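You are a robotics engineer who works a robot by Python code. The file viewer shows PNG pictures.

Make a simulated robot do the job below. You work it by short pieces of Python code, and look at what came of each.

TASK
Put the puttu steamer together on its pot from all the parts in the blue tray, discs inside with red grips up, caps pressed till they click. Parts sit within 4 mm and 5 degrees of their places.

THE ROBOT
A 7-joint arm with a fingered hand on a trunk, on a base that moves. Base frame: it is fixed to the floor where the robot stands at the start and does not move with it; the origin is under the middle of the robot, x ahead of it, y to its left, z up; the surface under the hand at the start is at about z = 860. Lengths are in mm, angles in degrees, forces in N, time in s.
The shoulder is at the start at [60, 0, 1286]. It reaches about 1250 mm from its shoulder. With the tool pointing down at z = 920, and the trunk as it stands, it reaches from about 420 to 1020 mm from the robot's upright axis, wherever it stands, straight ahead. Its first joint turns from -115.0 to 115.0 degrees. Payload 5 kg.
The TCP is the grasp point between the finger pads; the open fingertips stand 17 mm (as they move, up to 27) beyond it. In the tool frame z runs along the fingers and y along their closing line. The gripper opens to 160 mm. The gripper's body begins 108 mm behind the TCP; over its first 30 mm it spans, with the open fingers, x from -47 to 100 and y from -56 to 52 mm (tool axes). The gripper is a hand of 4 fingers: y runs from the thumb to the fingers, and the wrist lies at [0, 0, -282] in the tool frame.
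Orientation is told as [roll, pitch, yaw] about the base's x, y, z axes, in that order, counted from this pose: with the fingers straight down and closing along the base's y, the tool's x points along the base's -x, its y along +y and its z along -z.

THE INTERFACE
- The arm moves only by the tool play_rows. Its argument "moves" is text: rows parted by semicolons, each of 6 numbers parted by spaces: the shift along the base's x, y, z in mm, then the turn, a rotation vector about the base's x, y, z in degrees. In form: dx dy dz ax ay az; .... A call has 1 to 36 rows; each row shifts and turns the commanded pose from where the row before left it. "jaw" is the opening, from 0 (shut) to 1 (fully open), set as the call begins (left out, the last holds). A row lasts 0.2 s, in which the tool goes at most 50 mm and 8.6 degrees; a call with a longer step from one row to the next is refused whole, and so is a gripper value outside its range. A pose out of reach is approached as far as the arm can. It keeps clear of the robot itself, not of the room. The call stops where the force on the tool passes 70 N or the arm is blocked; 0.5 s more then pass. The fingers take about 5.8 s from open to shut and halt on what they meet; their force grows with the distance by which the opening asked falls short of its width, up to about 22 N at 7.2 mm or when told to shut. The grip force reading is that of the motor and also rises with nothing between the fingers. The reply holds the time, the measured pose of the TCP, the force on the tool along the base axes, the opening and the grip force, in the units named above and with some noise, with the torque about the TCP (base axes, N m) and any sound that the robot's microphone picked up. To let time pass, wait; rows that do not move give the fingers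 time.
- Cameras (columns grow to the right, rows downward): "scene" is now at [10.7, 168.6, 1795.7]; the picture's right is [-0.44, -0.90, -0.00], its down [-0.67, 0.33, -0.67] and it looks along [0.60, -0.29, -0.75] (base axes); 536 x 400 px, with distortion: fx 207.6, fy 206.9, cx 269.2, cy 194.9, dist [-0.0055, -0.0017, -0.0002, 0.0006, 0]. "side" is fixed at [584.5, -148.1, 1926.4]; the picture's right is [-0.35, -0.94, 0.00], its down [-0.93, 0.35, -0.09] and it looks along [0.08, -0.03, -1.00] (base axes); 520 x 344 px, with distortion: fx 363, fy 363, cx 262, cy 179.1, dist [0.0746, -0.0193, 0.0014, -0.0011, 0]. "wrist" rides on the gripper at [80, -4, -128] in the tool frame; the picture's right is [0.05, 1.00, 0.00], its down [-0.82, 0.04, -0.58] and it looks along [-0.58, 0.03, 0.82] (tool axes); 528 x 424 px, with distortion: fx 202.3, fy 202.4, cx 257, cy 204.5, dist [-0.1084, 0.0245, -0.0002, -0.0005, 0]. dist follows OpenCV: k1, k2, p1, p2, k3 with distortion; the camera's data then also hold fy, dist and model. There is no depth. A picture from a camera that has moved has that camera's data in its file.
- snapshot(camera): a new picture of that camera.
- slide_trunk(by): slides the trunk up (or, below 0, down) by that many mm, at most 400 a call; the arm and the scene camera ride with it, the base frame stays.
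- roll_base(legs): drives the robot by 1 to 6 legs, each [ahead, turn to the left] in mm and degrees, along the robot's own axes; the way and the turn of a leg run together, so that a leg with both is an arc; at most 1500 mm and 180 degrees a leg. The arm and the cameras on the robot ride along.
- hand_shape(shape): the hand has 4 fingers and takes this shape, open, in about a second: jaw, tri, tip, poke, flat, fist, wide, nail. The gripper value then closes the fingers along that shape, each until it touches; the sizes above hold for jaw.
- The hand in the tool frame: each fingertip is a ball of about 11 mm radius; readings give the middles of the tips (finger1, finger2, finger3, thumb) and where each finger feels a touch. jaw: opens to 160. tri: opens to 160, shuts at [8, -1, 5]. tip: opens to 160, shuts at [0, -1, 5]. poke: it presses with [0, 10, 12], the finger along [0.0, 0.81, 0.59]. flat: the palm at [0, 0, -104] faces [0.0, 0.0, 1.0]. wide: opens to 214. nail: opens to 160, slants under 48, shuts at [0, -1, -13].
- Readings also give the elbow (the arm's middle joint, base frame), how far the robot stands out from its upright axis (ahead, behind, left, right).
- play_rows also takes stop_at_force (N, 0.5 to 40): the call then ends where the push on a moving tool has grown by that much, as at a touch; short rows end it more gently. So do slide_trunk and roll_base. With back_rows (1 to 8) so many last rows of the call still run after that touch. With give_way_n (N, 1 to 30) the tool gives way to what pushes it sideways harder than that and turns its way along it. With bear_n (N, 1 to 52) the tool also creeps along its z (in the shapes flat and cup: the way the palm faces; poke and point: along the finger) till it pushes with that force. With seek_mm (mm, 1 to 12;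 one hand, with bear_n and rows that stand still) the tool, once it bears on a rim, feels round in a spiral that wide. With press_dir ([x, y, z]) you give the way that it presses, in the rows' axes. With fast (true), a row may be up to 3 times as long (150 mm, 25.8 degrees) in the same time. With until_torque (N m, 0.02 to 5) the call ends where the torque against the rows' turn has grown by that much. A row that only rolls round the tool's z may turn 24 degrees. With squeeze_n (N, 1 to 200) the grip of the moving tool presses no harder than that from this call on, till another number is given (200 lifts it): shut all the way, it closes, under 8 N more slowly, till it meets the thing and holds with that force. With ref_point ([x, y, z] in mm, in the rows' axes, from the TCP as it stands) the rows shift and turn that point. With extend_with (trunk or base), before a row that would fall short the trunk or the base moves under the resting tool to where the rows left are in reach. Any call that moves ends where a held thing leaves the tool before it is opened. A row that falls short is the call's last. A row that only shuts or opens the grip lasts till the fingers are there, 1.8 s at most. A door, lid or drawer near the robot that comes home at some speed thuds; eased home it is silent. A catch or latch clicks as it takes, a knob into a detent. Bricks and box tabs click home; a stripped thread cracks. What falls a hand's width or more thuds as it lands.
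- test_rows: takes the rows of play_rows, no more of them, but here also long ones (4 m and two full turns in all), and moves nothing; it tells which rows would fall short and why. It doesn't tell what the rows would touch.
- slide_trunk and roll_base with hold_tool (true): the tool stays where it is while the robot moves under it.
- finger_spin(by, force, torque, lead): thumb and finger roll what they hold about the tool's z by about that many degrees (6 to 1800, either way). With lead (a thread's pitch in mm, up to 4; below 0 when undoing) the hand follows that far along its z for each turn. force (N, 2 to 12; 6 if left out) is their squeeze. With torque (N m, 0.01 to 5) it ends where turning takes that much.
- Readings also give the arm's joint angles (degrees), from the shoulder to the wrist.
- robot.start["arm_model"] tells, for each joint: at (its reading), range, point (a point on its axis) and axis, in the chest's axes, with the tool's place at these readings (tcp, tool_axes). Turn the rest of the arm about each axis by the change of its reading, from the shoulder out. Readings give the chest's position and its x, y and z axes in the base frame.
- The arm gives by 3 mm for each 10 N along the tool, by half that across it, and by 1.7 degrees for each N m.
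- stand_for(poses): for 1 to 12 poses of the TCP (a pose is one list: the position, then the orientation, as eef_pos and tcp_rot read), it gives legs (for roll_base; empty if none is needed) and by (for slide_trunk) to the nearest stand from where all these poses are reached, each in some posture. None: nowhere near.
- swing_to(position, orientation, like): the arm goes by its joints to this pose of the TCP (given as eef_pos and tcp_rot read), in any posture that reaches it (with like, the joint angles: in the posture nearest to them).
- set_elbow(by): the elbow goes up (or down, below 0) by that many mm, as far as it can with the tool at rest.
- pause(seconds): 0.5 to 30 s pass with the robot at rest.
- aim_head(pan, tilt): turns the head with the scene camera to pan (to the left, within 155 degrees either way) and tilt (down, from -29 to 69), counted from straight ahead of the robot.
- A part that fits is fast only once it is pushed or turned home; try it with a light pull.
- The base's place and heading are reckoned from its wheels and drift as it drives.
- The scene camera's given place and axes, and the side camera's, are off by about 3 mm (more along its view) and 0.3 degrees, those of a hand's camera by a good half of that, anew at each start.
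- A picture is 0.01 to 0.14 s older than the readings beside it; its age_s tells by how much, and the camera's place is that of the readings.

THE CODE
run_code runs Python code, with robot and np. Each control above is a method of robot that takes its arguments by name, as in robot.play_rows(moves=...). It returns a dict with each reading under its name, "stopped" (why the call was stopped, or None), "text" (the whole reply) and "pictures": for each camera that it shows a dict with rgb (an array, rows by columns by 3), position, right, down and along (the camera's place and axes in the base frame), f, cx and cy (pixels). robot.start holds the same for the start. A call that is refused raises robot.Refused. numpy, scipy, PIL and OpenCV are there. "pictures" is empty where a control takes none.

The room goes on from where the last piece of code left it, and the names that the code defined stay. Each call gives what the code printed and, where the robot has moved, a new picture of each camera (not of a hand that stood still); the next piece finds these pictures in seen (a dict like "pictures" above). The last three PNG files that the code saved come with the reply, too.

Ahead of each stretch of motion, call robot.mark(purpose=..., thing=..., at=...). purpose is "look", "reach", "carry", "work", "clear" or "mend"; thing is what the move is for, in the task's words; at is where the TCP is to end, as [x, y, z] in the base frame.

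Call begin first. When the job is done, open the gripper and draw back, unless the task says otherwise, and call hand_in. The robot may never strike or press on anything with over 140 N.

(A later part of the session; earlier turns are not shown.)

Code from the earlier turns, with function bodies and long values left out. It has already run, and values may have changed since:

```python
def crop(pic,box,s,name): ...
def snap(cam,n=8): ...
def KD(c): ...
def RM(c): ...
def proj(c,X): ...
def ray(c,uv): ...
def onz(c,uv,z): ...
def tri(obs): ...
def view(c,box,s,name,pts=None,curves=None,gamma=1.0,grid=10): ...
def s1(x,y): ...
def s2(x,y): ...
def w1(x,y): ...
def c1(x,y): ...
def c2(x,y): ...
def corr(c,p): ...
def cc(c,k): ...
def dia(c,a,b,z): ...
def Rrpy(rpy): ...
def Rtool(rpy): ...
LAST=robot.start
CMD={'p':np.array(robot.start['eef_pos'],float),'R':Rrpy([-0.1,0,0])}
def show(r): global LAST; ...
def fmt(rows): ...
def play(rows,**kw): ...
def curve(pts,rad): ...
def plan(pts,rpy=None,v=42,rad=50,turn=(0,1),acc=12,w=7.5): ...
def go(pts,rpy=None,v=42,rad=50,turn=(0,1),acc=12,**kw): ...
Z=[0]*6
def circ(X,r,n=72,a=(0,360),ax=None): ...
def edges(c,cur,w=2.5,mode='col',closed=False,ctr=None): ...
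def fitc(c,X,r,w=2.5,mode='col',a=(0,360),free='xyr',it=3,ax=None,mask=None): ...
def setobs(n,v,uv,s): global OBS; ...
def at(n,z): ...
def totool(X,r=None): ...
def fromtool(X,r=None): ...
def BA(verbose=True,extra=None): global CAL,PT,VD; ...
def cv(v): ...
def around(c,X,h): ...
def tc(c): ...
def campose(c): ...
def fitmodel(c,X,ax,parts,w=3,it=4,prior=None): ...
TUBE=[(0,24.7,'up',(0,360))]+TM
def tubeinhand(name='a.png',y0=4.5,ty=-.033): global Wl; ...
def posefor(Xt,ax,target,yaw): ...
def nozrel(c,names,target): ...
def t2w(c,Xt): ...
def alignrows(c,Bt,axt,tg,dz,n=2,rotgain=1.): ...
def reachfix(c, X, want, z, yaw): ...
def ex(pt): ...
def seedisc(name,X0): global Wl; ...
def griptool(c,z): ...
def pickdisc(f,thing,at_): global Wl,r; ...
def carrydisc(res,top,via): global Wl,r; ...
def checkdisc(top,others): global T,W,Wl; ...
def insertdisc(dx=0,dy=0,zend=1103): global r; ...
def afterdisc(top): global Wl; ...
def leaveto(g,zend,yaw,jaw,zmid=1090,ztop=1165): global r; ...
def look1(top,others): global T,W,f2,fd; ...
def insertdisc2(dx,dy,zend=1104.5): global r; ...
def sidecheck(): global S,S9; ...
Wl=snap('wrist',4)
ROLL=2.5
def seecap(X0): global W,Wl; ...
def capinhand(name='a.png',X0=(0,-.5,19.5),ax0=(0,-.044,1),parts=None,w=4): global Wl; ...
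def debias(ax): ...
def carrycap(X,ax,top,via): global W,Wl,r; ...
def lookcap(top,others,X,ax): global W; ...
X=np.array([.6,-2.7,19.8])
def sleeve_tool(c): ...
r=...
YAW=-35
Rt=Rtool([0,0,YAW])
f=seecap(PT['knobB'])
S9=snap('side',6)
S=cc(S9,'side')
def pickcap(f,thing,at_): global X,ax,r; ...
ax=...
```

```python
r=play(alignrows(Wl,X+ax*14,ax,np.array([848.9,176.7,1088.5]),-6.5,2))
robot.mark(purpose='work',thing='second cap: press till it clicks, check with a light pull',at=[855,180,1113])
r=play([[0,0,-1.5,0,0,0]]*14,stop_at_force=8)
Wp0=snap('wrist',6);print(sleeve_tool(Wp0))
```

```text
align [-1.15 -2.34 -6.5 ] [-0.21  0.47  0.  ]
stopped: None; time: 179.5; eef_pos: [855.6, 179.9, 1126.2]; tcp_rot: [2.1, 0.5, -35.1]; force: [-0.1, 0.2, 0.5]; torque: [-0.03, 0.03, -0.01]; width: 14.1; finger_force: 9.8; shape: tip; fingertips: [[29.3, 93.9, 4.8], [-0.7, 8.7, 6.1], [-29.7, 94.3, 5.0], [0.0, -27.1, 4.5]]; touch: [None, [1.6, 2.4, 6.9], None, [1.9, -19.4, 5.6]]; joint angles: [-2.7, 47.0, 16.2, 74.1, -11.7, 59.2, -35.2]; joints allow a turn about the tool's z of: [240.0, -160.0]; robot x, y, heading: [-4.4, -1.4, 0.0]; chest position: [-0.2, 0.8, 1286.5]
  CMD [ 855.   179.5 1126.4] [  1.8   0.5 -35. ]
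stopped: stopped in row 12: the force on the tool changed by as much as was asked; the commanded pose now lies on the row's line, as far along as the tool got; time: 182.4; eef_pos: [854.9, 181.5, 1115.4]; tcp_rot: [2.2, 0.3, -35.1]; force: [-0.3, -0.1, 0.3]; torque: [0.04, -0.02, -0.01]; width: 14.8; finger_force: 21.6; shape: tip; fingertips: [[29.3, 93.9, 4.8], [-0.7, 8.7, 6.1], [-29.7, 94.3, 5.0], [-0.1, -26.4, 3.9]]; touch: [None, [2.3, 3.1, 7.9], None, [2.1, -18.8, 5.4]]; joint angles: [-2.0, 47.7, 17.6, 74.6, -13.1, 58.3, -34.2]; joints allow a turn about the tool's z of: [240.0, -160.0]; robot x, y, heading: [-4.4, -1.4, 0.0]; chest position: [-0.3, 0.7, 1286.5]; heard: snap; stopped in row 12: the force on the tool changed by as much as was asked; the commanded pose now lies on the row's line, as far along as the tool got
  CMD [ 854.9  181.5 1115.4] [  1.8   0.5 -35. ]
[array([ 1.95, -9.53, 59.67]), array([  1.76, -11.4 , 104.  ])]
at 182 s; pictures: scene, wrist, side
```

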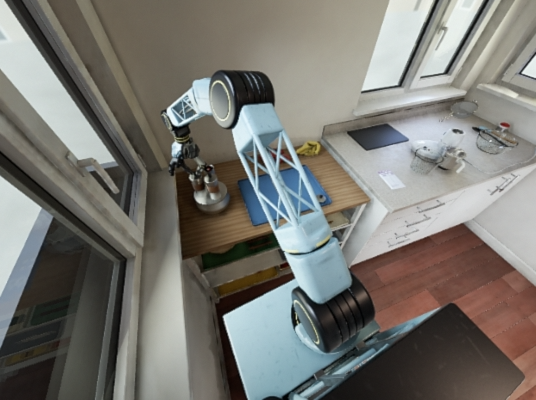

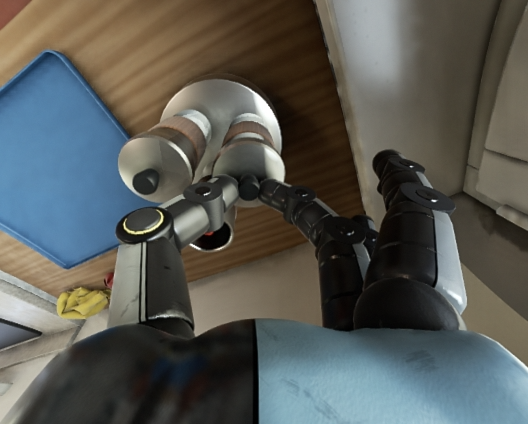

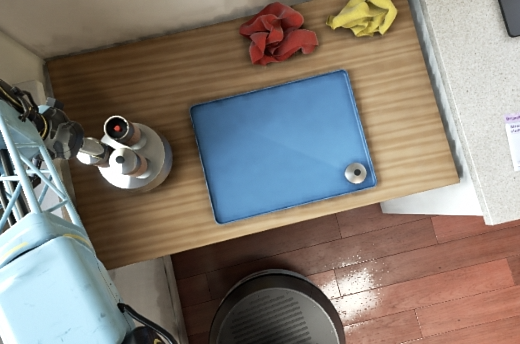

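```python
def pullcheck(thing):
    global r
    r=play([[0,0,2,0,0,0]]*2+[Z,Z,Z]); print(sleeve_tool(snap('wrist',4)))
    if r['mean force'][2]>-1.3 or r.get('heard'): return False
    r=play([[0,0,-2.7,0,0,0]]*2+[Z,Z])
    if r['mean force'][2]<-.8: return False
    robot.mark(purpose='clear',thing=thing,at=[CMD['p'][0],CMD['p'][1],1160])
    r=play([[0,0,2,0,0,0],[0,0,1,0,0,0],Z],jaw=0.26)
    return r['width']>36
ok=pullcheck('second cap');print(ok)
if ok:
    robot.mark(purpose='reach',thing='knob of the third cap',at=[592,-436,898])
    leaveto(PT['knobA']+1*Rt[:,1],928,[ROLL,0,YAW],.22,zmid=1060,ztop=1185)
    f=seecap(PT['knobA'])
    S9=snap('side',6);S=cc(S9,'side')
    print(fitc(S,PT['top1'],24.4,w=2,mode='up'),PT['top1'].round(1))
    view(S,around(S,at('pot',1050),50),9,'b.png',curves=[circ(at(n,z),rr,40) for n in('top2','top3') for z,rr in((1094.5,30),(1114,8.8))])
```

```text
stopped: None; time: 183.8; eef_pos: [855.7, 180.6, 1119.0]; tcp_rot: [2.2, 0.3, -35.1]; force: [0.3, 0.2, -1.6]; mean force: [-0.07, 0.17, -1.94]; torque: [0.06, -0.04, 0.0]; width: 13.4; finger_force: 10.0; shape: tip; fingertips: [[29.3, 93.9, 4.8], [-0.7, 8.7, 6.1], [-29.7, 94.3, 5.0], [-0.2, -27.2, 3.7]]; touch: [None, [1.9, 2.8, 6.6], None, [1.5, -17.0, 3.2]]; joint angles: [-1.9, 47.5, 17.6, 74.5, -13.1, 58.6, -34.3]; joints allow a turn about the tool's z of: [240.0, -160.0]; robot x, y, heading: [-4.4, -1.4, 0.0]; chest position: [-0.1, 0.7, 1286.6]
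  CMD [ 854.9  181.5 1119.4] [  1.8   0.5 -35. ]
[array([ 1.95, -9.54, 61.11]), array([  1.76, -11.53, 107.16])]
stopped: None; time: 185.1; eef_pos: [855.4, 181.6, 1114.9]; tcp_rot: [2.3, 0.3, -35.1]; force: [-0.4, 0.7, 3.9]; mean force: [-0.28, 1.51, 3.61]; torque: [0.09, 0.01, -0.03]; width: 14.5; finger_force: 22.1; shape: tip; fingertips: [[30.2, 95.3, 4.0], [-0.7, 8.7, 6.1], [-30.0, 93.7, 3.8], [-0.2, -27.2, 3.7]]; touch: [None, [2.8, 3.7, 10.3], None, [1.9, -19.3, 4.9]]; joint angles: [-1.9, 47.7, 17.6, 74.6, -13.1, 58.2, -34.3]; joints allow a turn about the tool's z of: [240.0, -160.0]; robot x, y, heading: [-4.4, -1.4, 0.0]; chest position: [-0.5, 0.7, 1286.6]
  CMD [ 854.9  181.5 1114. ] [  1.8   0.5 -35. ]
stopped: None; time: 186.2; eef_pos: [855.5, 180.5, 1115.2]; tcp_rot: [2.1, 0.5, -35.1]; force: [-0.2, -0.8, 0.2]; torque: [0.02, 0.0, 0.0]; width: 37.1; finger_force: 0.1; shape: tip; fingertips: [[29.9, 108.3, -2.8], [-1.1, 23.5, 5.9], [-30.0, 108.5, -2.4], [0.5, -36.0, 4.7]]; joint angles: [-1.9, 47.7, 17.5, 74.6, -13.1, 58.4, -34.3]; joints allow a turn about the tool's z of: [240.0, -160.0]; robot x, y, heading: [-4.4, -1.4, 0.0]; chest position: [-0.2, 0.6, 1286.6]
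  CMD [ 854.9  181.5 1117. ] [  1.8   0.5 -35. ]
True
stopped: None; time: 191.4; eef_pos: [592.1, -436.7, 926.3]; tcp_rot: [3.0, 0.0, -34.7]; force: [0.1, 0.3, 0.3]; torque: [-0.04, 0.0, 0.0]; width: 36.0; finger_force: 0.1; shape: tip; fingertips: [[29.6, 125.2, -15.5], [0.3, 28.5, 6.0], [-30.5, 120.8, -12.9], [0.2, -29.9, 3.7]]; joint angles: [50.1, 50.6, 12.9, 98.3, -12.9, 32.9, -86.1]; joints allow a turn about the tool's z of: [320.0, -120.0]; robot x, y, heading: [-4.4, -1.4, 0.0]; chest position: [-0.4, 0.2, 1286.6]
  CMD [ 592.2 -436.   928. ] [  2.5   0.  -35. ]
cap (array([ 591.49, -437.13,  877.5 ]), 30.14, 0.1, 115) [ 591.6 -436.9  898.3] (array([ 591.3, -437.3,  927.2]), array([ 2.970e+00,  3.000e-02, -3.482e+01]))
knob (array([ 591.03, -437.2 ,  898.  ]), 8.86, 0.09, 63)
(array([ 881.94,  104.23, 1088.53]), 24.5, 0.24, 120) [ 882.   104.3 1088.5]
at 191 s; pictures: scene, wrist, side, a.png, b.png
```

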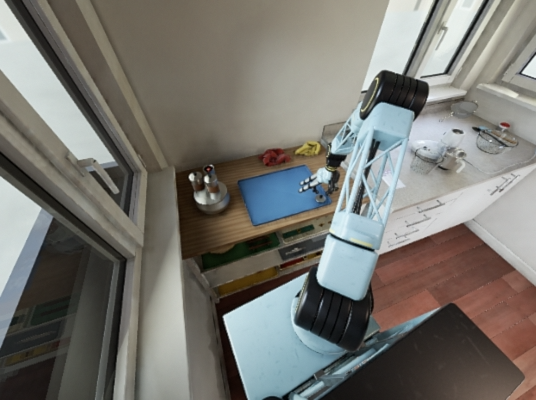

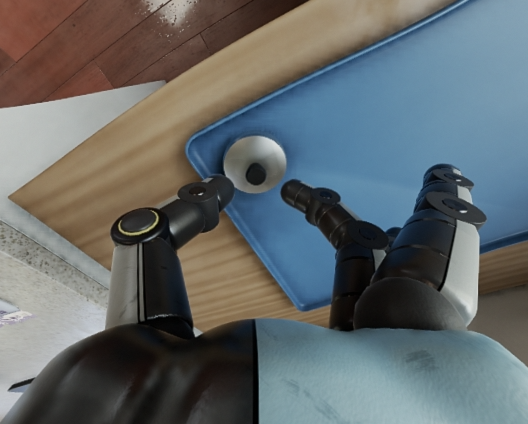

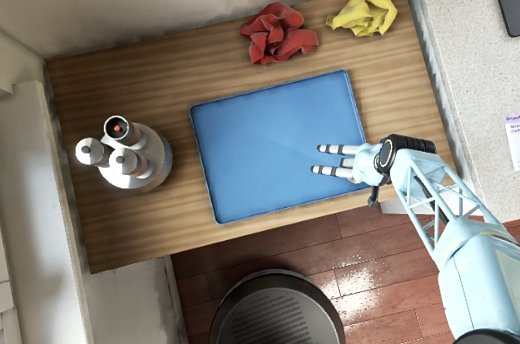

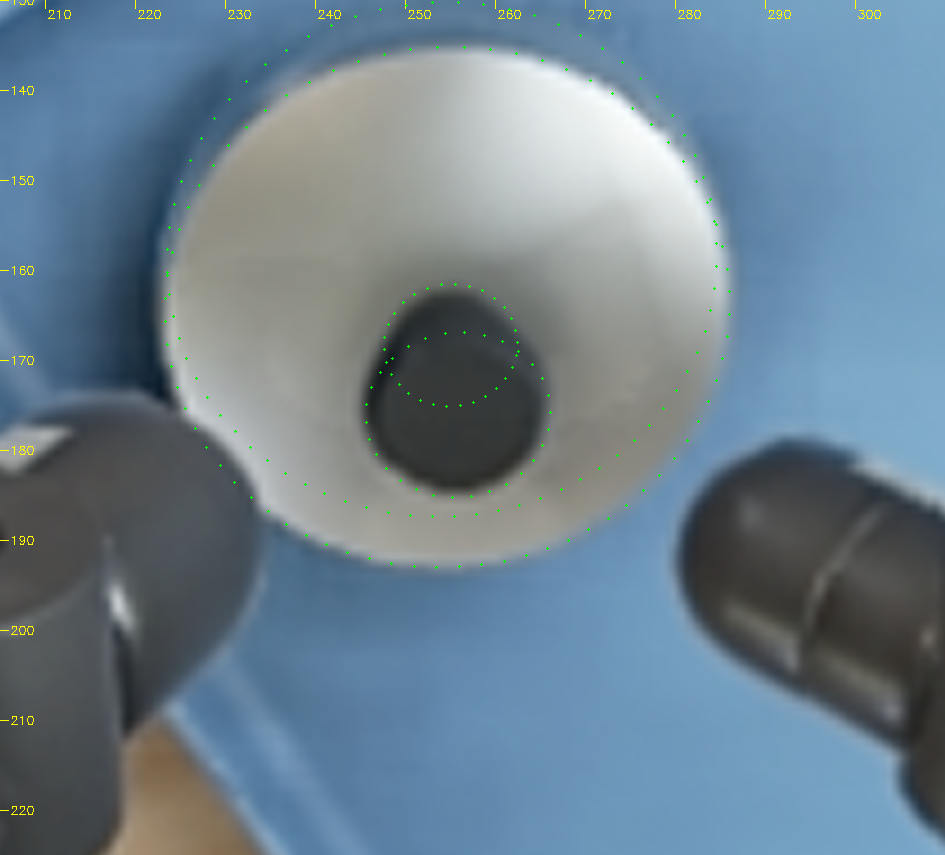

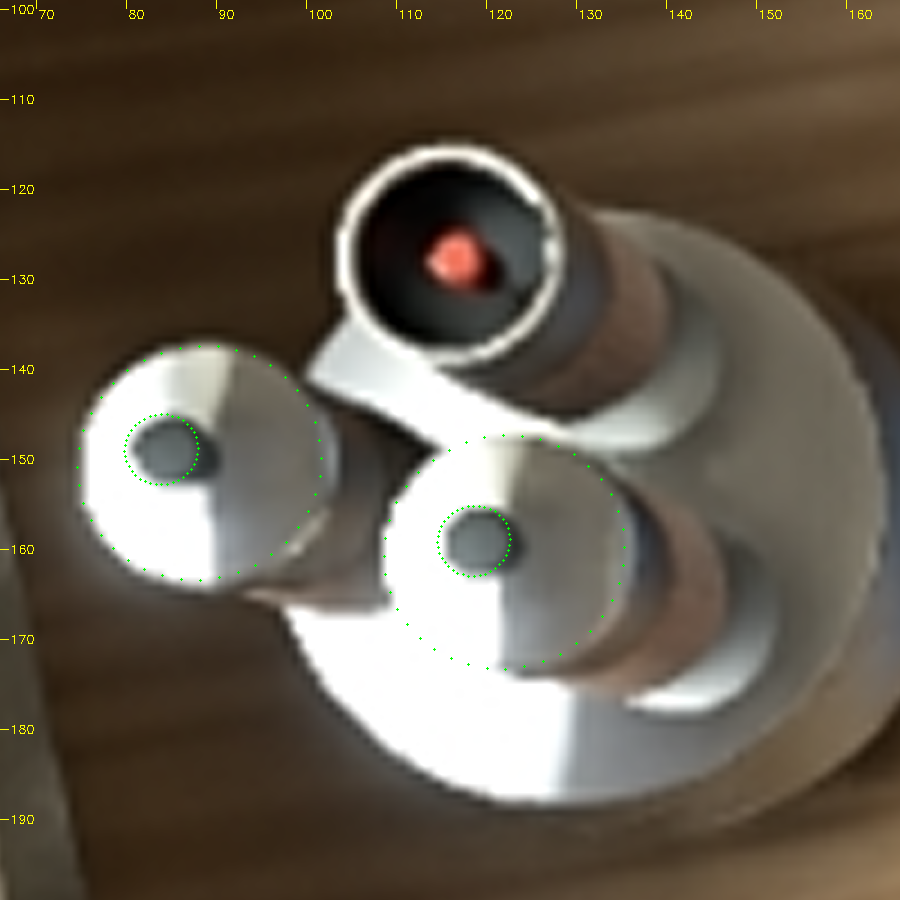

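```python
def pickcap(f,thing,at_):
    global r,X,ax
    g=reachfix(Wl,f[0],[-.5,-.5],899,YAW);print(g)
    r=go([g+[0,0,20],g],v=12,acc=5,rad=8)
    X0,ax0=capinhand('b.png')
    if abs(X0[0])<2.5 and abs(X0[1]+1.5)<3:
        r=play([Z],jaw=0,squeeze_n=200)
        robot.mark(purpose='carry',thing=thing,at=at_)
        r=go([CMD['p']+[0,0,45]],v=20,acc=6)
        ft=r['fingertips']
        X,ax=capinhand('c.png',X0=(X0[0],(ft[1][1]+ft[3][1])/2+.8,20)); ax=debias(ax)
        return r['width']>11 and r['finger_force']>7 and abs(ax[0])<.07 and abs(ax[1]+.05)<.07
if pickcap(f,'third cap onto the far tube',[883,106,1114]):
    ax=(ax+np.array([0,-.045,1]))/2; ax/=np.linalg.norm(ax)
    carrycap(X,ax,'top1',lambda p:([[CMD['p'][0],CMD['p'][1],1040],[p[0]-105,p[1]-196,1165],[p[0],p[1],1160]],[90,120,35]))
    lookcap('top1',[],X,ax)
```

```text
[ 592.27362912 -435.17968734  899.        ]
stopped: None; time: 192.7; eef_pos: [592.7, -437.7, 897.3]; tcp_rot: [3.0, -0.1, -34.7]; force: [0.6, -1.4, 0.5]; torque: [-0.01, 0.01, -0.01]; width: 36.0; finger_force: 0.1; shape: tip; fingertips: [[29.6, 125.2, -15.5], [0.3, 28.5, 6.0], [-30.5, 120.8, -12.9], [0.2, -29.9, 3.7]]; joint angles: [49.6, 53.1, 12.3, 97.6, -13.4, 30.9, -85.7]; joints allow a turn about the tool's z of: [320.0, -120.0]; robot x, y, heading: [-4.4, -1.4, 0.0]; chest position: [-0.3, 0.3, 1286.6]
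  CMD [ 592.3 -435.2  899. ] [  2.5   0.  -35. ]
fit [ 0.82 -1.53 18.83] tilt [ 0.54 -3.37] res 0.15 [41, 16, 33, 33]
stopped: None; time: 195.3; eef_pos: [592.3, -436.2, 899.1]; tcp_rot: [2.9, -0.2, -34.8]; force: [1.7, 1.0, 4.0]; mean force: [0.86, 0.91, 3.09]; torque: [-0.03, 0.05, -0.02]; width: 15.4; finger_force: 22.0; shape: tip; fingertips: [[29.3, 108.8, -3.3], [0.1, 9.9, 7.1], [-30.8, 111.0, -2.8], [-0.5, -25.9, 3.1]]; touch: [None, [-0.2, 4.1, 8.6], None, [0.0, -21.1, 7.6]]; joint angles: [49.5, 53.0, 12.3, 97.7, -13.4, 31.0, -85.6]; joints allow a turn about the tool's z of: [320.0, -120.0]; robot x, y, heading: [-4.4, -1.4, 0.0]; chest position: [-0.4, 0.6, 1286.6]
  CMD [ 592.3 -435.2  899. ] [  2.5   0.  -35. ]
stopped: None; time: 196.7; eef_pos: [592.5, -437.3, 942.8]; tcp_rot: [3.0, -0.1, -34.7]; force: [0.3, 0.3, -0.9]; torque: [0.03, -0.02, 0.05]; width: 14.4; finger_force: 22.2; shape: tip; fingertips: [[29.5, 93.8, 3.4], [0.0, 9.2, 5.9], [-30.2, 95.9, 4.9], [-0.5, -25.9, 3.1]]; touch: [None, [0.5, 1.3, 5.9], None, [0.4, -17.1, 4.2]]; joint angles: [50.3, 49.1, 13.4, 98.5, -12.8, 34.0, -86.0]; joints allow a turn about the tool's z of: [320.0, -120.0]; robot x, y, heading: [-4.4, -1.4, 0.0]; chest position: [-0.3, 0.2, 1286.6]
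  CMD [ 592.3 -435.2  944. ] [  2.5   0.  -35. ]
fit [ 0.46 -7.1  20.36] tilt [ 0.62 -2.02] res 0.18 [20, 16, 33, 33]
[ 886.01458577  109.16273155 1133.15640591] [  2.298651     0.08889361 -34.9982166 ]
stopped: None; time: 202.2; eef_pos: [885.3, 108.4, 1131.4]; tcp_rot: [3.0, 0.0, -34.7]; force: [-0.6, 0.2, 0.5]; torque: [-0.01, -0.06, 0.0]; width: 14.5; finger_force: 22.2; shape: tip; fingertips: [[29.5, 93.8, 3.4], [0.0, 9.2, 5.9], [-30.2, 95.9, 4.9], [-0.5, -25.9, 3.1]]; touch: [None, [-0.3, 3.5, 8.1], None, [-0.3, -18.3, 5.3]]; joint angles: [2.6, 48.5, 16.6, 70.8, -11.8, 60.4, -41.0]; joints allow a turn about the tool's z of: [240.0, -150.0]; robot x, y, heading: [-4.4, -1.4, 0.0]; chest position: [-0.3, 0.6, 1286.6]
  CMD [ 886.   109.2 1133.2] [  2.3   0.1 -35. ]
fit [ 0.4  -7.48 20.76] tilt [ 0.31 -2.16] res 0.14 [27, 16, 33, 6]
Traceback (most recent call last):
  File "code62", line 17, in <module>
    lookcap('top1',[],X,ax)
    ~~~~~~~^^^^^^^^^^^^^^^^
  File "code52", line 16, in lookcap
    print('sleeve',fitc(W,PT[top]-[0,0,dz],rr,mode=mode,a=(a0-55,a0+55),free='xy',w=3))
                   ~~~~^^^^^^^^^^^^^^^^^^^^^^^^^^^^^^^^^^^^^^^^^^^^^^^^^^^^^^^^^^^^^^^
  File "code8", line 29, in fitc
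    d=ray(c,E); n=np.array([0,0,1.]) if ax is None else np.array(ax)
  File "code2", line 21, in ray
    K,D=KD(c); p=cv2.undistortPointsIter(np.array(uv,float).reshape(-1,1,2),K,D,None,None,(3,100,1e-9)).reshape(-1,2)
                 ~~~~~~~~~~~~~~~~~~~~~~~^^^^^^^^^^^^^^^^^^^^^^^^^^^^^^^^^^^^^^^^^^^^^^^^^^^^^^^^^^^^^^^
cv2.error: OpenCV(4.12.0) /io/opencv/modules/calib3d/src/undistort.dispatch.cpp:347: error: (-215:Assertion failed) CV_IS_MAT(_src) && CV_IS_MAT(_dst) && (_src->rows == 1 || _src->cols == 1) && (_dst->rows == 1 || _dst->cols == 1) && _src->cols + _src->rows - 1 == _dst->rows + _dst->cols - 1 && (CV_MAT_TYPE(_src->type) == CV_32FC2 || CV_MAT_TYPE(_src->type) == CV_64FC2) && (CV_MAT_TYPE(_dst->type) == CV_32FC2 || CV_MAT_TYPE(_dst->type) == CV_64FC2) in function 'cvUndistortPointsInternal'
at 202 s; pictures: scene, wrist, side, c.png, b.png
```

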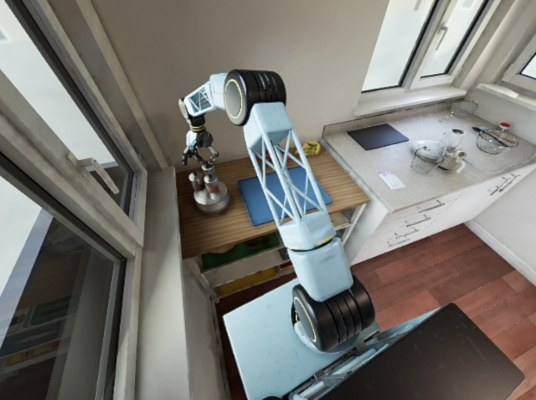

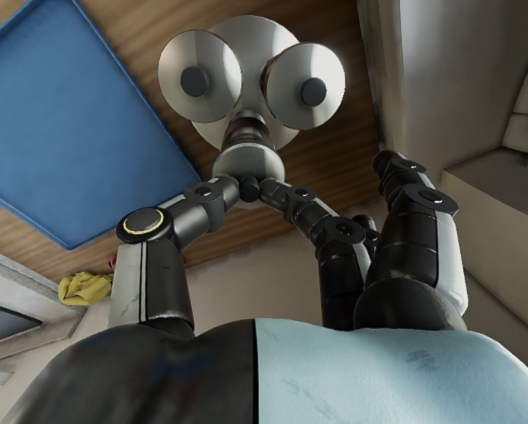

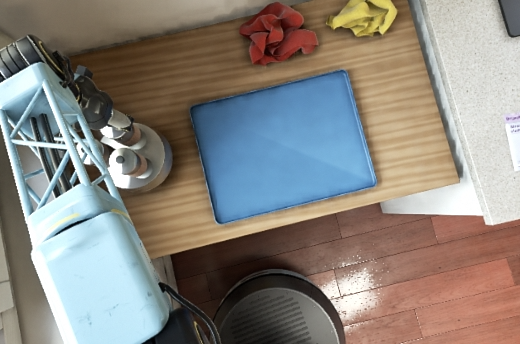

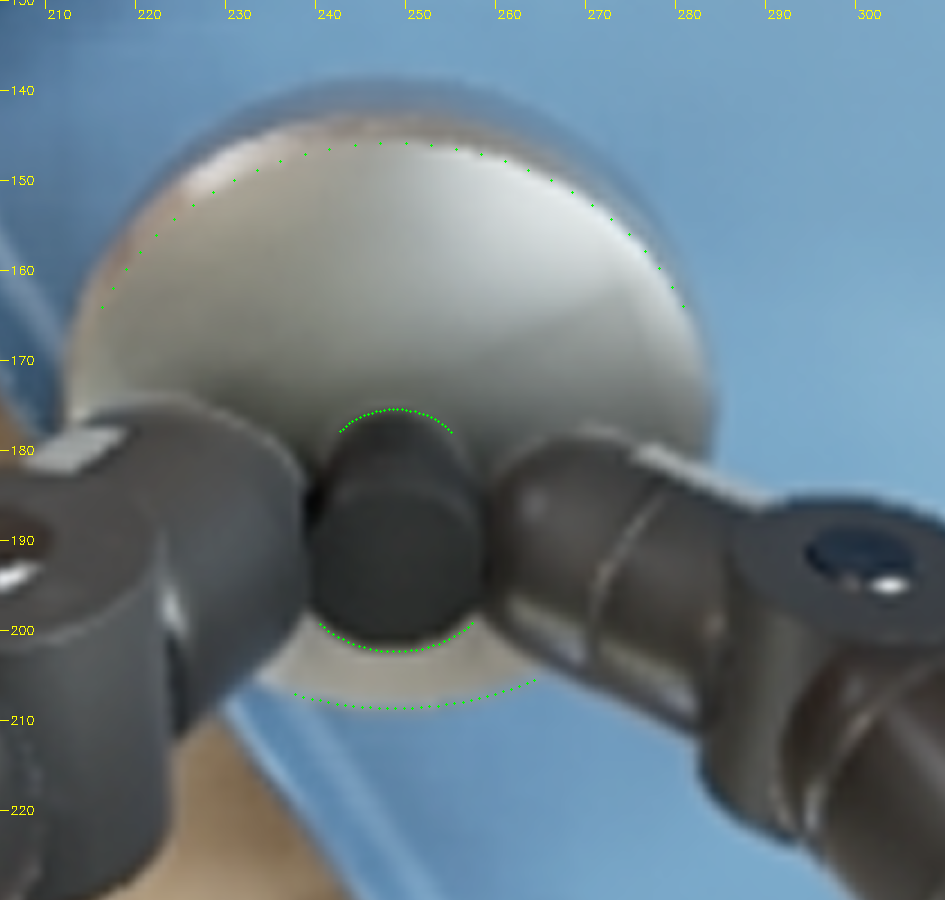

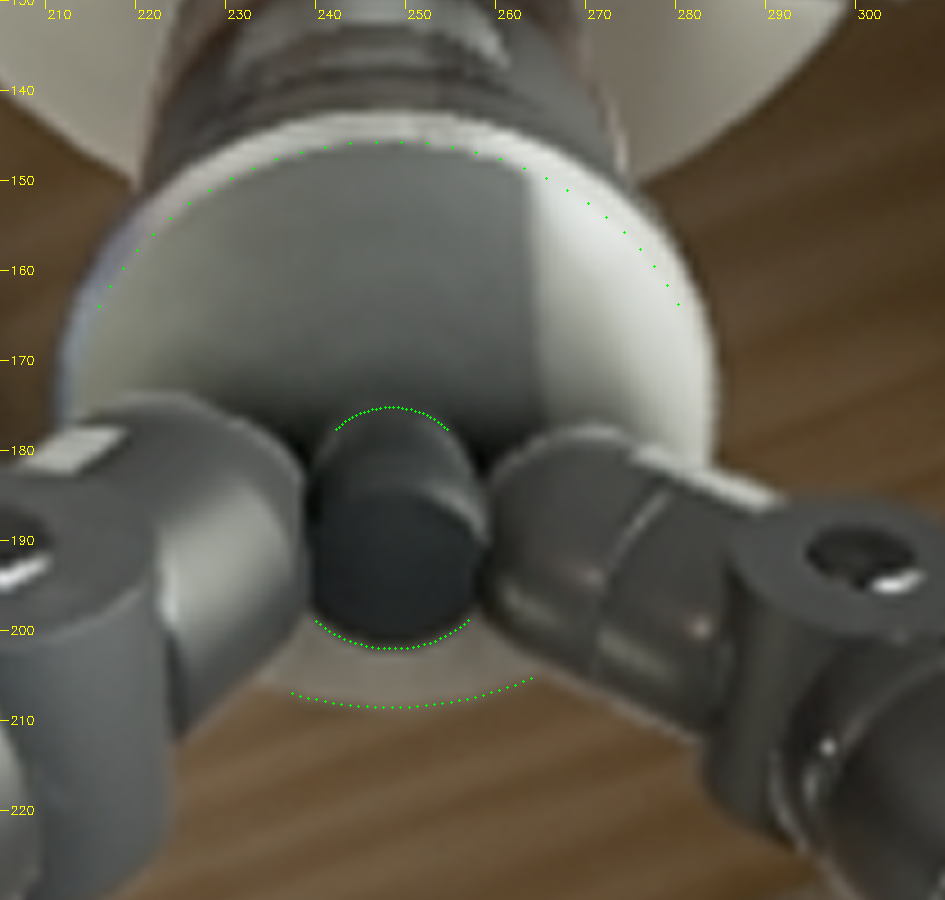

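```python
W=cc(Wl,'wrist');LC=(PT['pn1']+PT['pn2']+PT['pn3'])/3-[0,0,18.7]
fl=fitc(W,LC,89,w=3,a=[(120,175),(255,295),(-5,25)],mode='dn');print(fl,fl[0]-LC)
for n in('top2','top3'):
    k=fitc(W,at(n,1114),8.8,mode='up',w=4);c_=fitc(W,at(n,1093),30.5,mode='col',w=4);print(n,k,k[0]-PT[n],c_,c_[0]-PT[n])
Wb=dict(W);Wb['rgbf']=W['rgbf']*3
for dz,rr,mode,a in TUBE[1:3]:
    try: print('sleeve',fitc(Wb,PT['top1']-[0,0,dz],rr,mode=mode,a=(145-60,145+60),free='xy',w=3))
    except Exception as e: print('none')
print('cap foot',t2w(Wl,X+ax*14).round(2),'axis',np.degrees(t2w(Wl,X+ax)-t2w(Wl,X))[:2].round(2),PT['top1'])
view(W,(205,100,295,170),14,'a.png',curves=[circ(PT['top1']-[0,0,dz],rr,40,(145-80,145+80)) for dz,rr,m,a in TUBE[1:]],gamma=.55)
```

```text
(array([842.72, 131.38, 958.04]), 88.82, 0.15, 42) [-2.113494   -0.55235959  0.0037707 ]
top2 (array([ 847.27,  176.29, 1114.  ]), 9.02, 0.13, 120) [-3.22263984 -1.3034173  25.37971951] (array([ 848.09,  176.91, 1093.  ]), 30.03, 0.09, 101) [-2.40263984 -0.6834173   4.37971951]
top3 (array([ 800.92,  114.27, 1114.  ]), 8.81, 0.08, 96) [-1.75467943  0.40798984 25.79107933] (array([ 801.02,  113.91, 1093.  ]), 29.96, 0.08, 115) [-1.65467943  0.04798984  4.79107933]
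sleeve (array([ 879.53,  104.06, 1055.08]), 27.5, 0.2, 40)
sleeve (array([ 879.8 ,  103.24, 1009.3 ]), 28.5, 0.1, 4)
cap foot [ 881.86  103.53 1096.08] axis [0.38 0.48] [ 882.01067804  104.30042008 1088.52643436]
at 202 s; pictures: a.png
```

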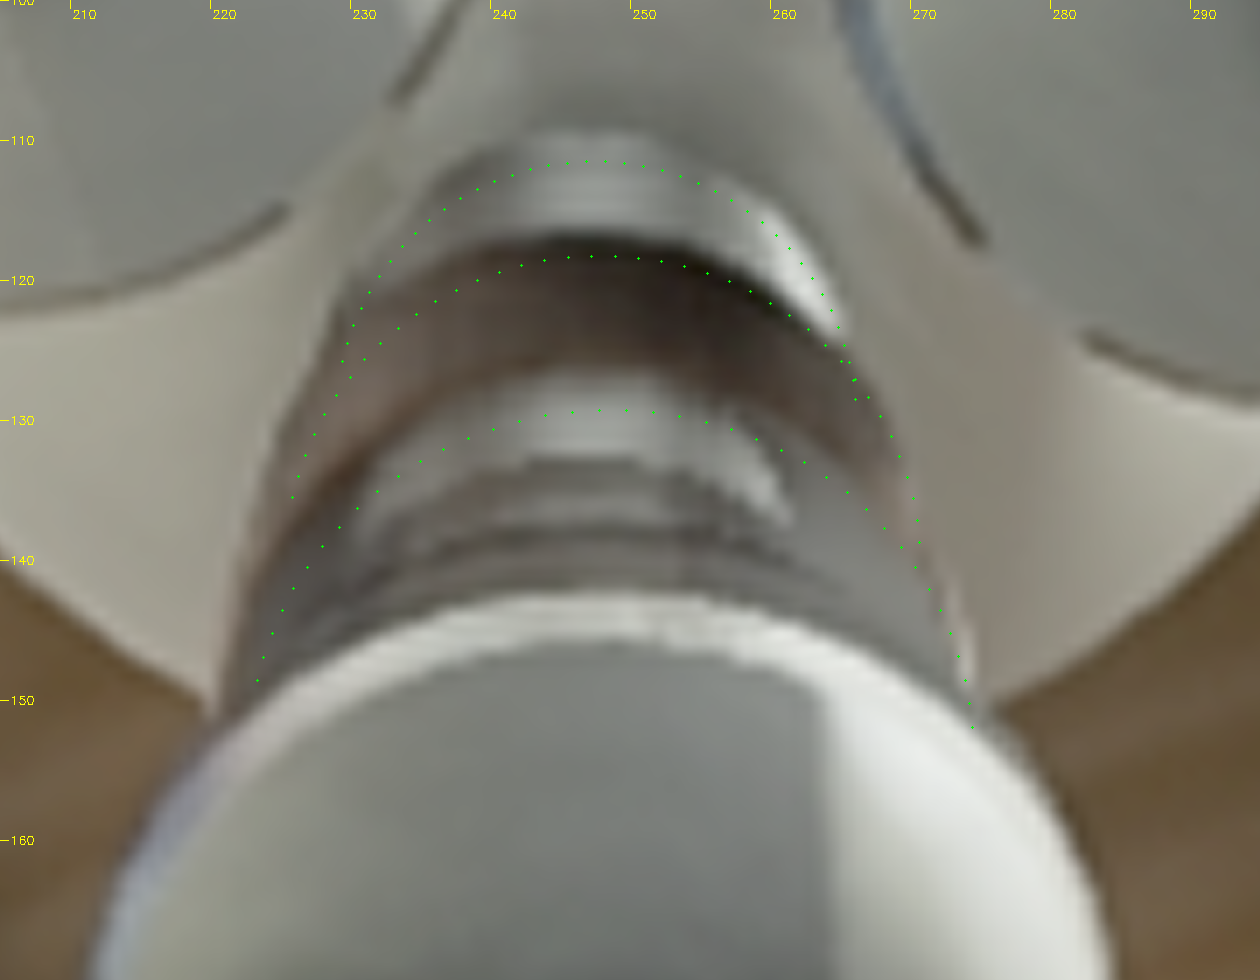

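```python
r=play(alignrows(Wl,X+ax*14,ax,np.array([879.8,103.9,1088.5]),-4.5,2))
robot.mark(purpose='work',thing='third cap: press till it clicks, check with a light pull',at=[884,109,1113])
r=play([[0,0,-1.5,0,0,0]]*15,stop_at_force=8)
def sleeve_tool(c):
    T=tc(c);T['rgbf']=T['rgbf']*3
    dz,rr,mode,a=TUBE[1]
    try: return fitc(T,X+ax*(5+dz),rr,mode=mode,a=a,free='yz',w=3,ax=ax)[0]
    except Exception: return None
Wp0=snap('wrist',6);print(sleeve_tool(Wp0))
```

```text
align [-1.83  0.66 -4.5 ] [-0.48  0.38  0.  ]
stopped: None; time: 203.1; eef_pos: [884.6, 108.4, 1127.1]; tcp_rot: [2.3, -0.1, -34.8]; force: [0.5, -1.5, 0.8]; torque: [0.04, 0.03, -0.01]; width: 14.5; finger_force: 22.0; shape: tip; fingertips: [[29.5, 93.8, 3.4], [0.0, 9.2, 5.9], [-30.2, 95.9, 4.9], [-0.5, -25.9, 3.1]]; touch: [None, [0.2, 2.8, 8.0], None, [0.5, -18.3, 4.7]]; joint angles: [2.1, 48.6, 16.3, 70.9, -12.2, 60.6, -40.6]; joints allow a turn about the tool's z of: [240.0, -150.0]; robot x, y, heading: [-4.4, -1.4, 0.0]; chest position: [-0.3, 0.5, 1286.6]
  CMD [ 884.2  109.8 1128.7] [  1.7   0.1 -35. ]
stopped: stopped in row 13: the force on the tool changed by as much as was asked; the commanded pose now lies on the row's line, as far along as the tool got; time: 206.2; eef_pos: [884.9, 110.0, 1115.0]; tcp_rot: [2.4, -0.2, -34.9]; force: [0.1, 0.2, 1.7]; torque: [0.08, -0.04, 0.01]; width: 14.5; finger_force: 21.6; shape: tip; fingertips: [[29.5, 93.8, 3.4], [0.0, 9.2, 5.9], [-30.2, 95.9, 4.9], [-0.5, -25.9, 3.1]]; touch: [None, [0.7, 4.1, 9.3], None, [-0.4, -16.5, 4.0]]; joint angles: [2.1, 49.2, 16.2, 71.3, -12.3, 59.3, -40.6]; joints allow a turn about the tool's z of: [240.0, -150.0]; robot x, y, heading: [-4.4, -1.4, 0.0]; chest position: [-0.3, 0.7, 1286.5]; heard: snap; stopped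 in row 13: the force on the tool changed by as much as was asked; the commanded pose now lies on the row's line, as far along as the tool got
  CMD [ 884.9  110.  1115. ] [  1.7   0.1 -35. ]
[ 0.4  -9.5  60.39]
at 206 s; pictures: scene, wrist, side
```

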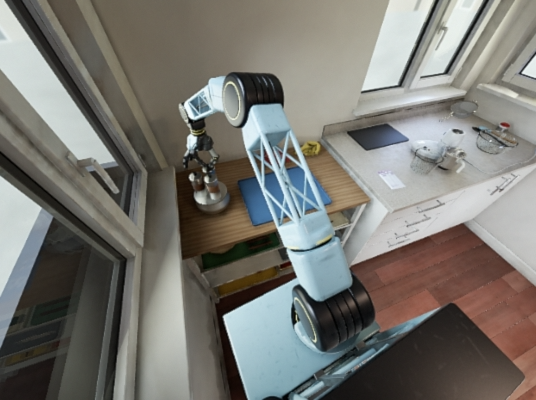

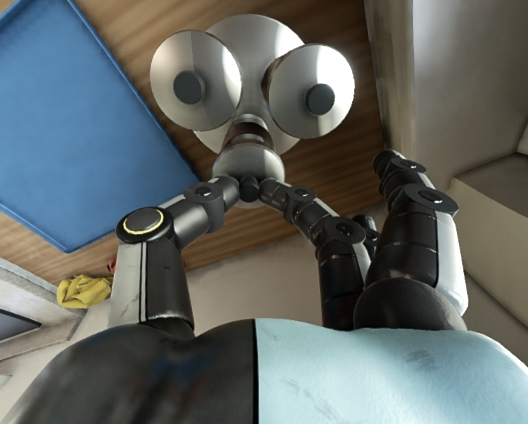

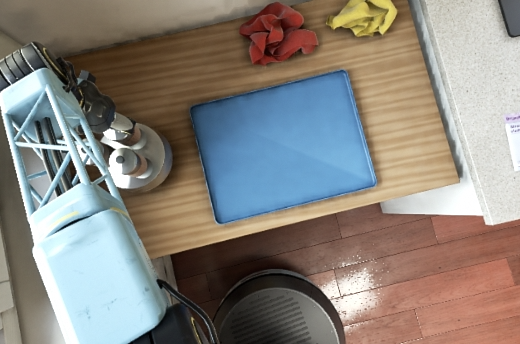

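```python
ok=pullcheck('third cap');print(ok)
if ok:
    robot.mark(purpose='clear',thing='assembled puttu steamer',at=[740,-110,1230])
    r=go([[CMD['p'][0],CMD['p'][1],1215],[740,-110,1230]],YAW,v=32,rad=55,acc=9,jaw=1.0,turn=(.15,.9))
    S9=snap('side',8);S=cc(S9,'side');C9=snap('scene',8);C=cc(C9,'scene');Wl=snap('wrist',8);W=cc(Wl,'wrist')
    for n in('pn1','pn2','pn3'):
        k=fitc(S,at(n,1112),8.8,w=2,mode='up');print(n,k,(k[0]-PT[n])[:2].round(1))
    print('lid',fitc(S,LC,89,w=2,a=[(150,300)],mode='dn'),PT['pot'].round(1))
    cu=[circ(at(n,z),rr,40) for n in('pn1','pn2','pn3') for z,rr in((1094,30),(1113,8.8))]+[circ(at('pot',958),89,90)]
    view(S,around(S,at('pot',1030),55),9,'a.png',curves=cu)
    view(C,around(C,at('pot',990),34),14,'b.png')
    view(W,around(W,at('pot',1020),90),5,'c.png',curves=cu)
```

```text
stopped: None; time: 207.5; eef_pos: [884.5, 108.2, 1117.0]; tcp_rot: [2.0, 0.2, -34.8]; force: [0.9, 1.1, -2.0]; mean force: [0.03, 0.43, -2.1]; torque: [0.13, -0.07, -0.03]; width: 14.3; finger_force: 22.0; shape: tip; fingertips: [[29.5, 93.8, 3.4], [0.0, 9.2, 5.9], [-30.2, 95.9, 4.9], [-0.5, -25.9, 3.1]]; touch: [None, [-0.1, 2.7, 7.6], None, [-0.7, -16.6, 2.9]]; joint angles: [2.1, 49.4, 16.2, 70.6, -12.1, 60.4, -40.7]; joints allow a turn about the tool's z of: [240.0, -150.0]; robot x, y, heading: [-4.4, -1.4, 0.0]; chest position: [0.2, 0.7, 1286.6]
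  CMD [ 884.9  110.  1119. ] [  1.7   0.1 -35. ]
[ 0.4  -9.41 59.96]
stopped: None; time: 208.4; eef_pos: [884.1, 108.3, 1114.5]; tcp_rot: [2.2, 0.3, -34.8]; force: [0.2, 1.0, 3.0]; mean force: [0.03, 1.06, 3.39]; torque: [0.16, -0.06, 0.05]; width: 14.4; finger_force: 21.9; shape: tip; fingertips: [[29.5, 93.8, 3.4], [0.0, 9.2, 5.9], [-30.2, 95.9, 4.9], [-0.5, -25.9, 3.1]]; touch: [None, [-0.8, 3.9, 10.5], None, [0.4, -17.2, 2.8]]; joint angles: [2.1, 49.6, 16.2, 70.7, -12.1, 60.1, -40.8]; joints allow a turn about the tool's z of: [240.0, -150.0]; robot x, y, heading: [-4.4, -1.4, 0.0]; chest position: [-0.5, 0.7, 1286.6]
  CMD [ 884.9  110.  1113.6] [  1.7   0.1 -35. ]
stopped: None; time: 209.5; eef_pos: [886.1, 108.7, 1115.2]; tcp_rot: [1.9, 0.2, -34.8]; force: [0.6, 0.4, -0.2]; torque: [0.02, 0.02, -0.01]; width: 36.8; finger_force: 0.0; shape: tip; fingertips: [[29.9, 110.0, -3.1], [-0.5, 23.1, 6.1], [-30.2, 109.8, -3.0], [-0.2, -35.8, 3.7]]; joint angles: [2.0, 49.5, 16.1, 70.5, -12.3, 60.5, -40.7]; joints allow a turn about the tool's z of: [240.0, -150.0]; robot x, y, heading: [-4.4, -1.4, 0.0]; chest position: [-0.2, 0.6, 1286.6]
  CMD [ 884.9  110.  1116.6] [  1.7   0.1 -35. ]
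True
stopped: None; time: 212.8; eef_pos: [739.7, -111.1, 1228.9]; tcp_rot: [0.3, -0.1, -35.0]; force: [-0.3, 0.6, -0.3]; torque: [0.0, 0.01, 0.01]; width: 159.2; finger_force: 0.1; shape: tip; fingertips: [[30.1, 124.3, -13.6], [-0.1, 89.7, 6.1], [-29.7, 121.9, -11.6], [-0.1, -92.7, 4.3]]; joint angles: [21.1, 28.2, 16.0, 93.2, -8.3, 59.5, -57.8]; joints allow a turn about the tool's z of: [280.0, -150.0]; robot x, y, heading: [-4.4, -1.4, 0.0]; chest position: [-0.3, 0.5, 1286.6]
  CMD [ 740. -110. 1230.] [  0.   0. -35.]
pn1 (array([ 880.58,  102.14, 1112.  ]), 9.2, 0.45, 120) [-1.1 -2.3]
pn2 (array([ 849.76,  175.66, 1112.  ]), 8.92, 0.23, 115) [-0.4 -2. ]
pn3 (array([ 801.98,  112.27, 1112.  ]), 9.14, 0.46, 120) [-0.6 -1.4]
lid (array([848.9 , 131.77, 958.04]), 93.0, 0.32, 35) [844.1 131.6 954.8]
at 213 s; pictures: scene, wrist, side, a.png, b.png, c.png
```

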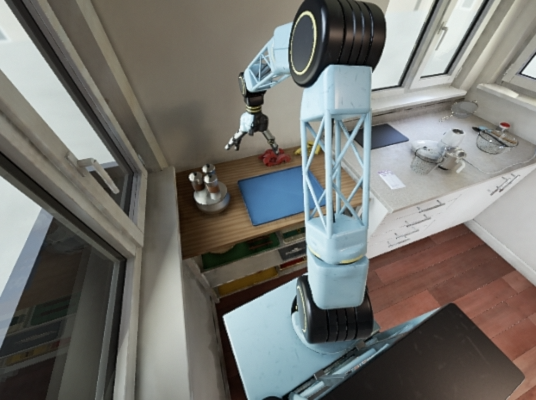

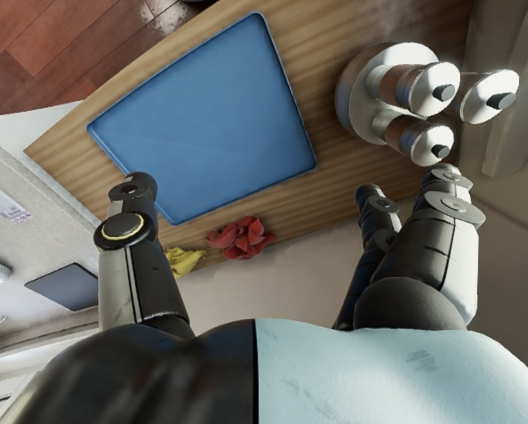

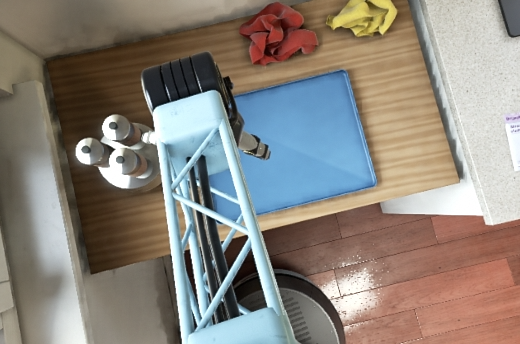

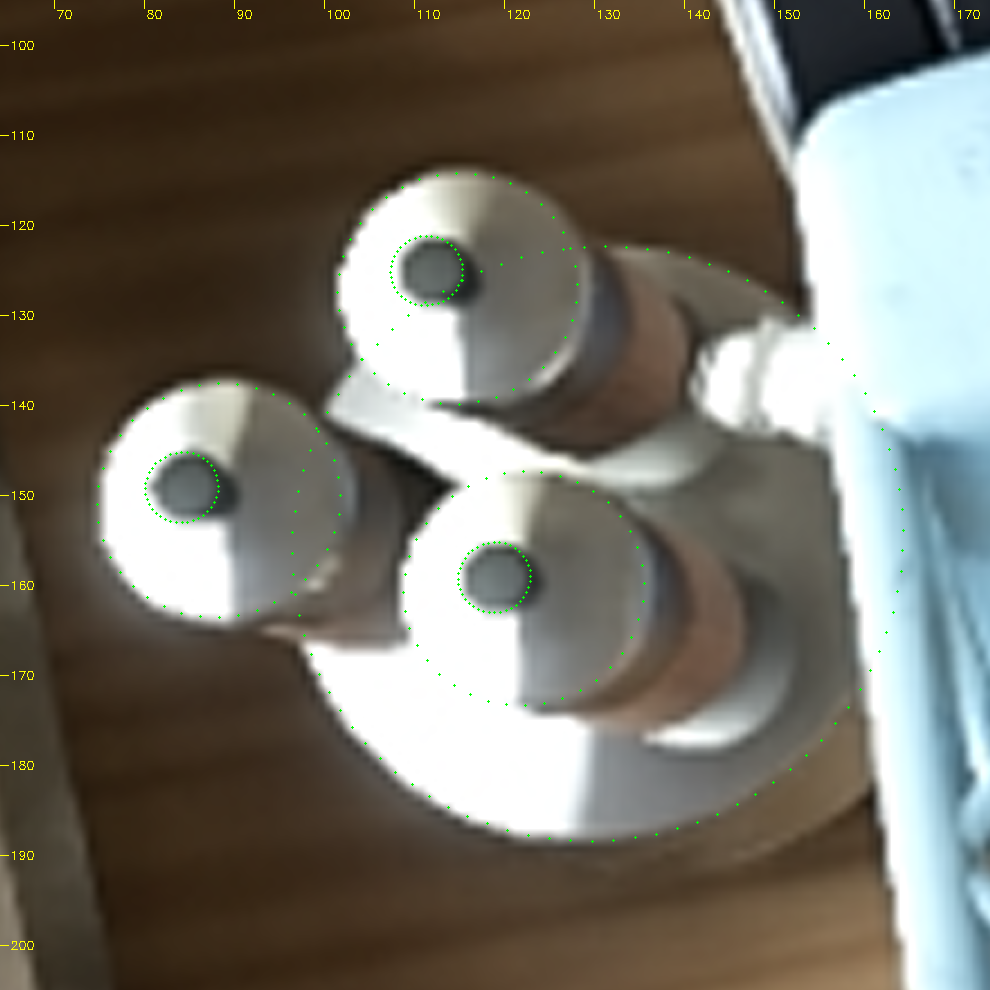

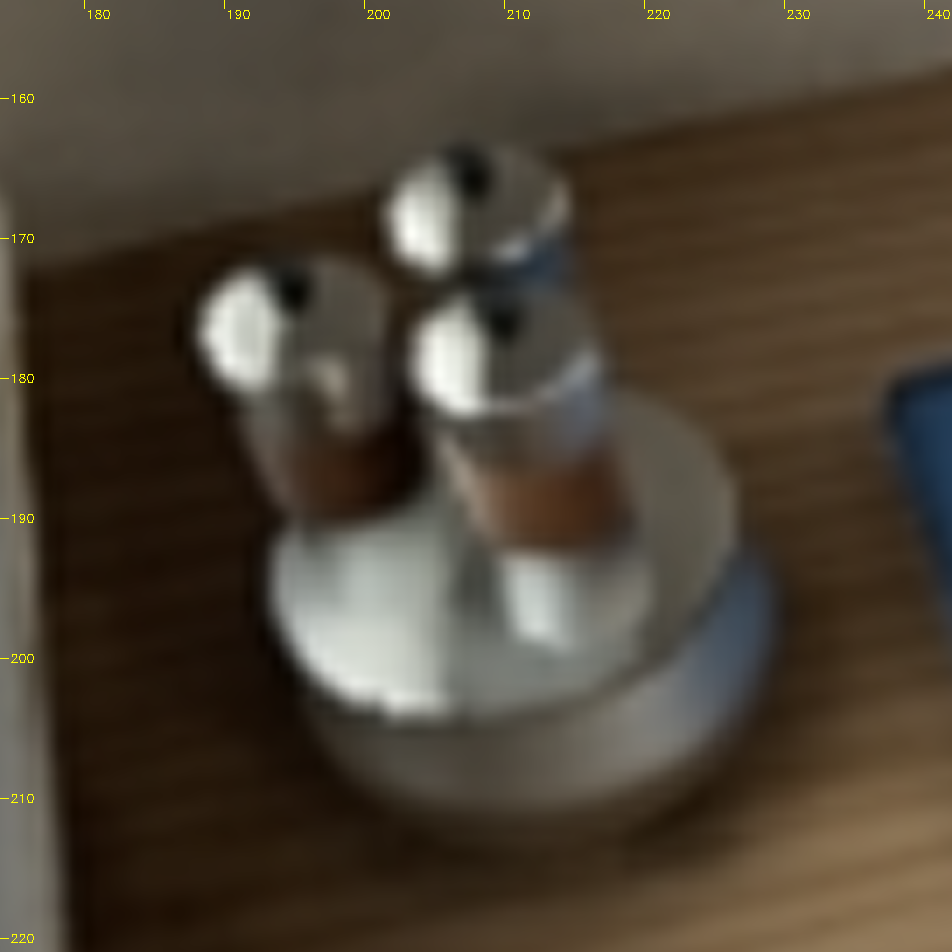

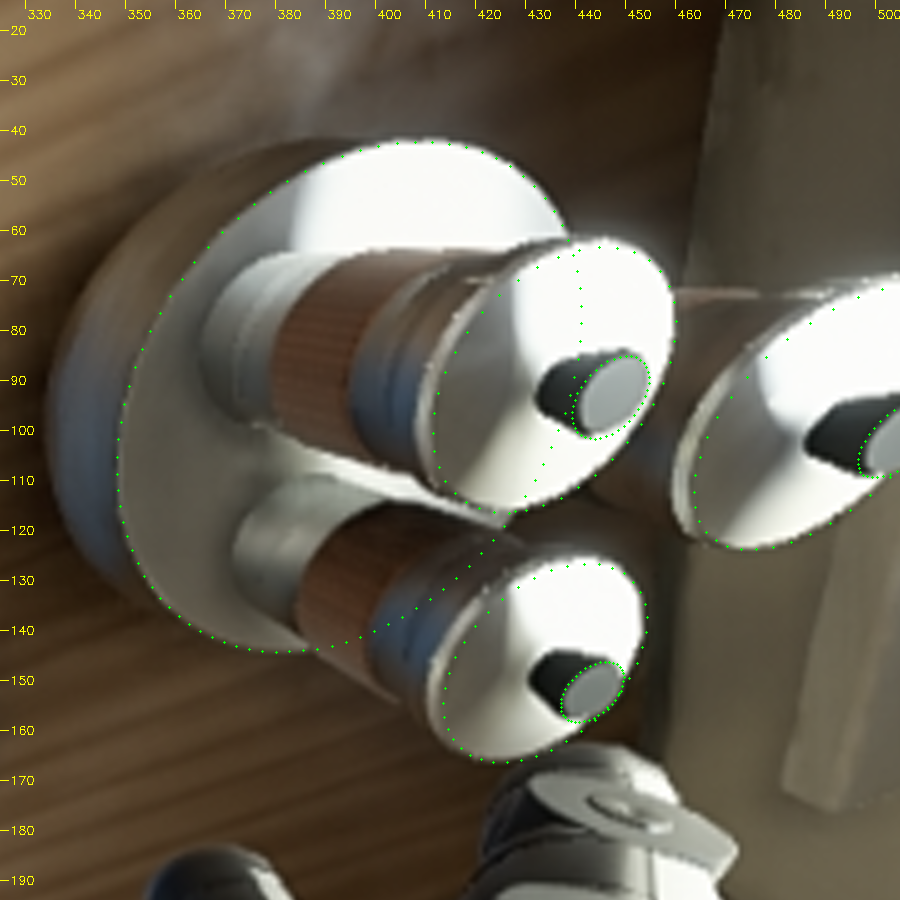

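Request:
hand_in()

```text
Handed in.
```

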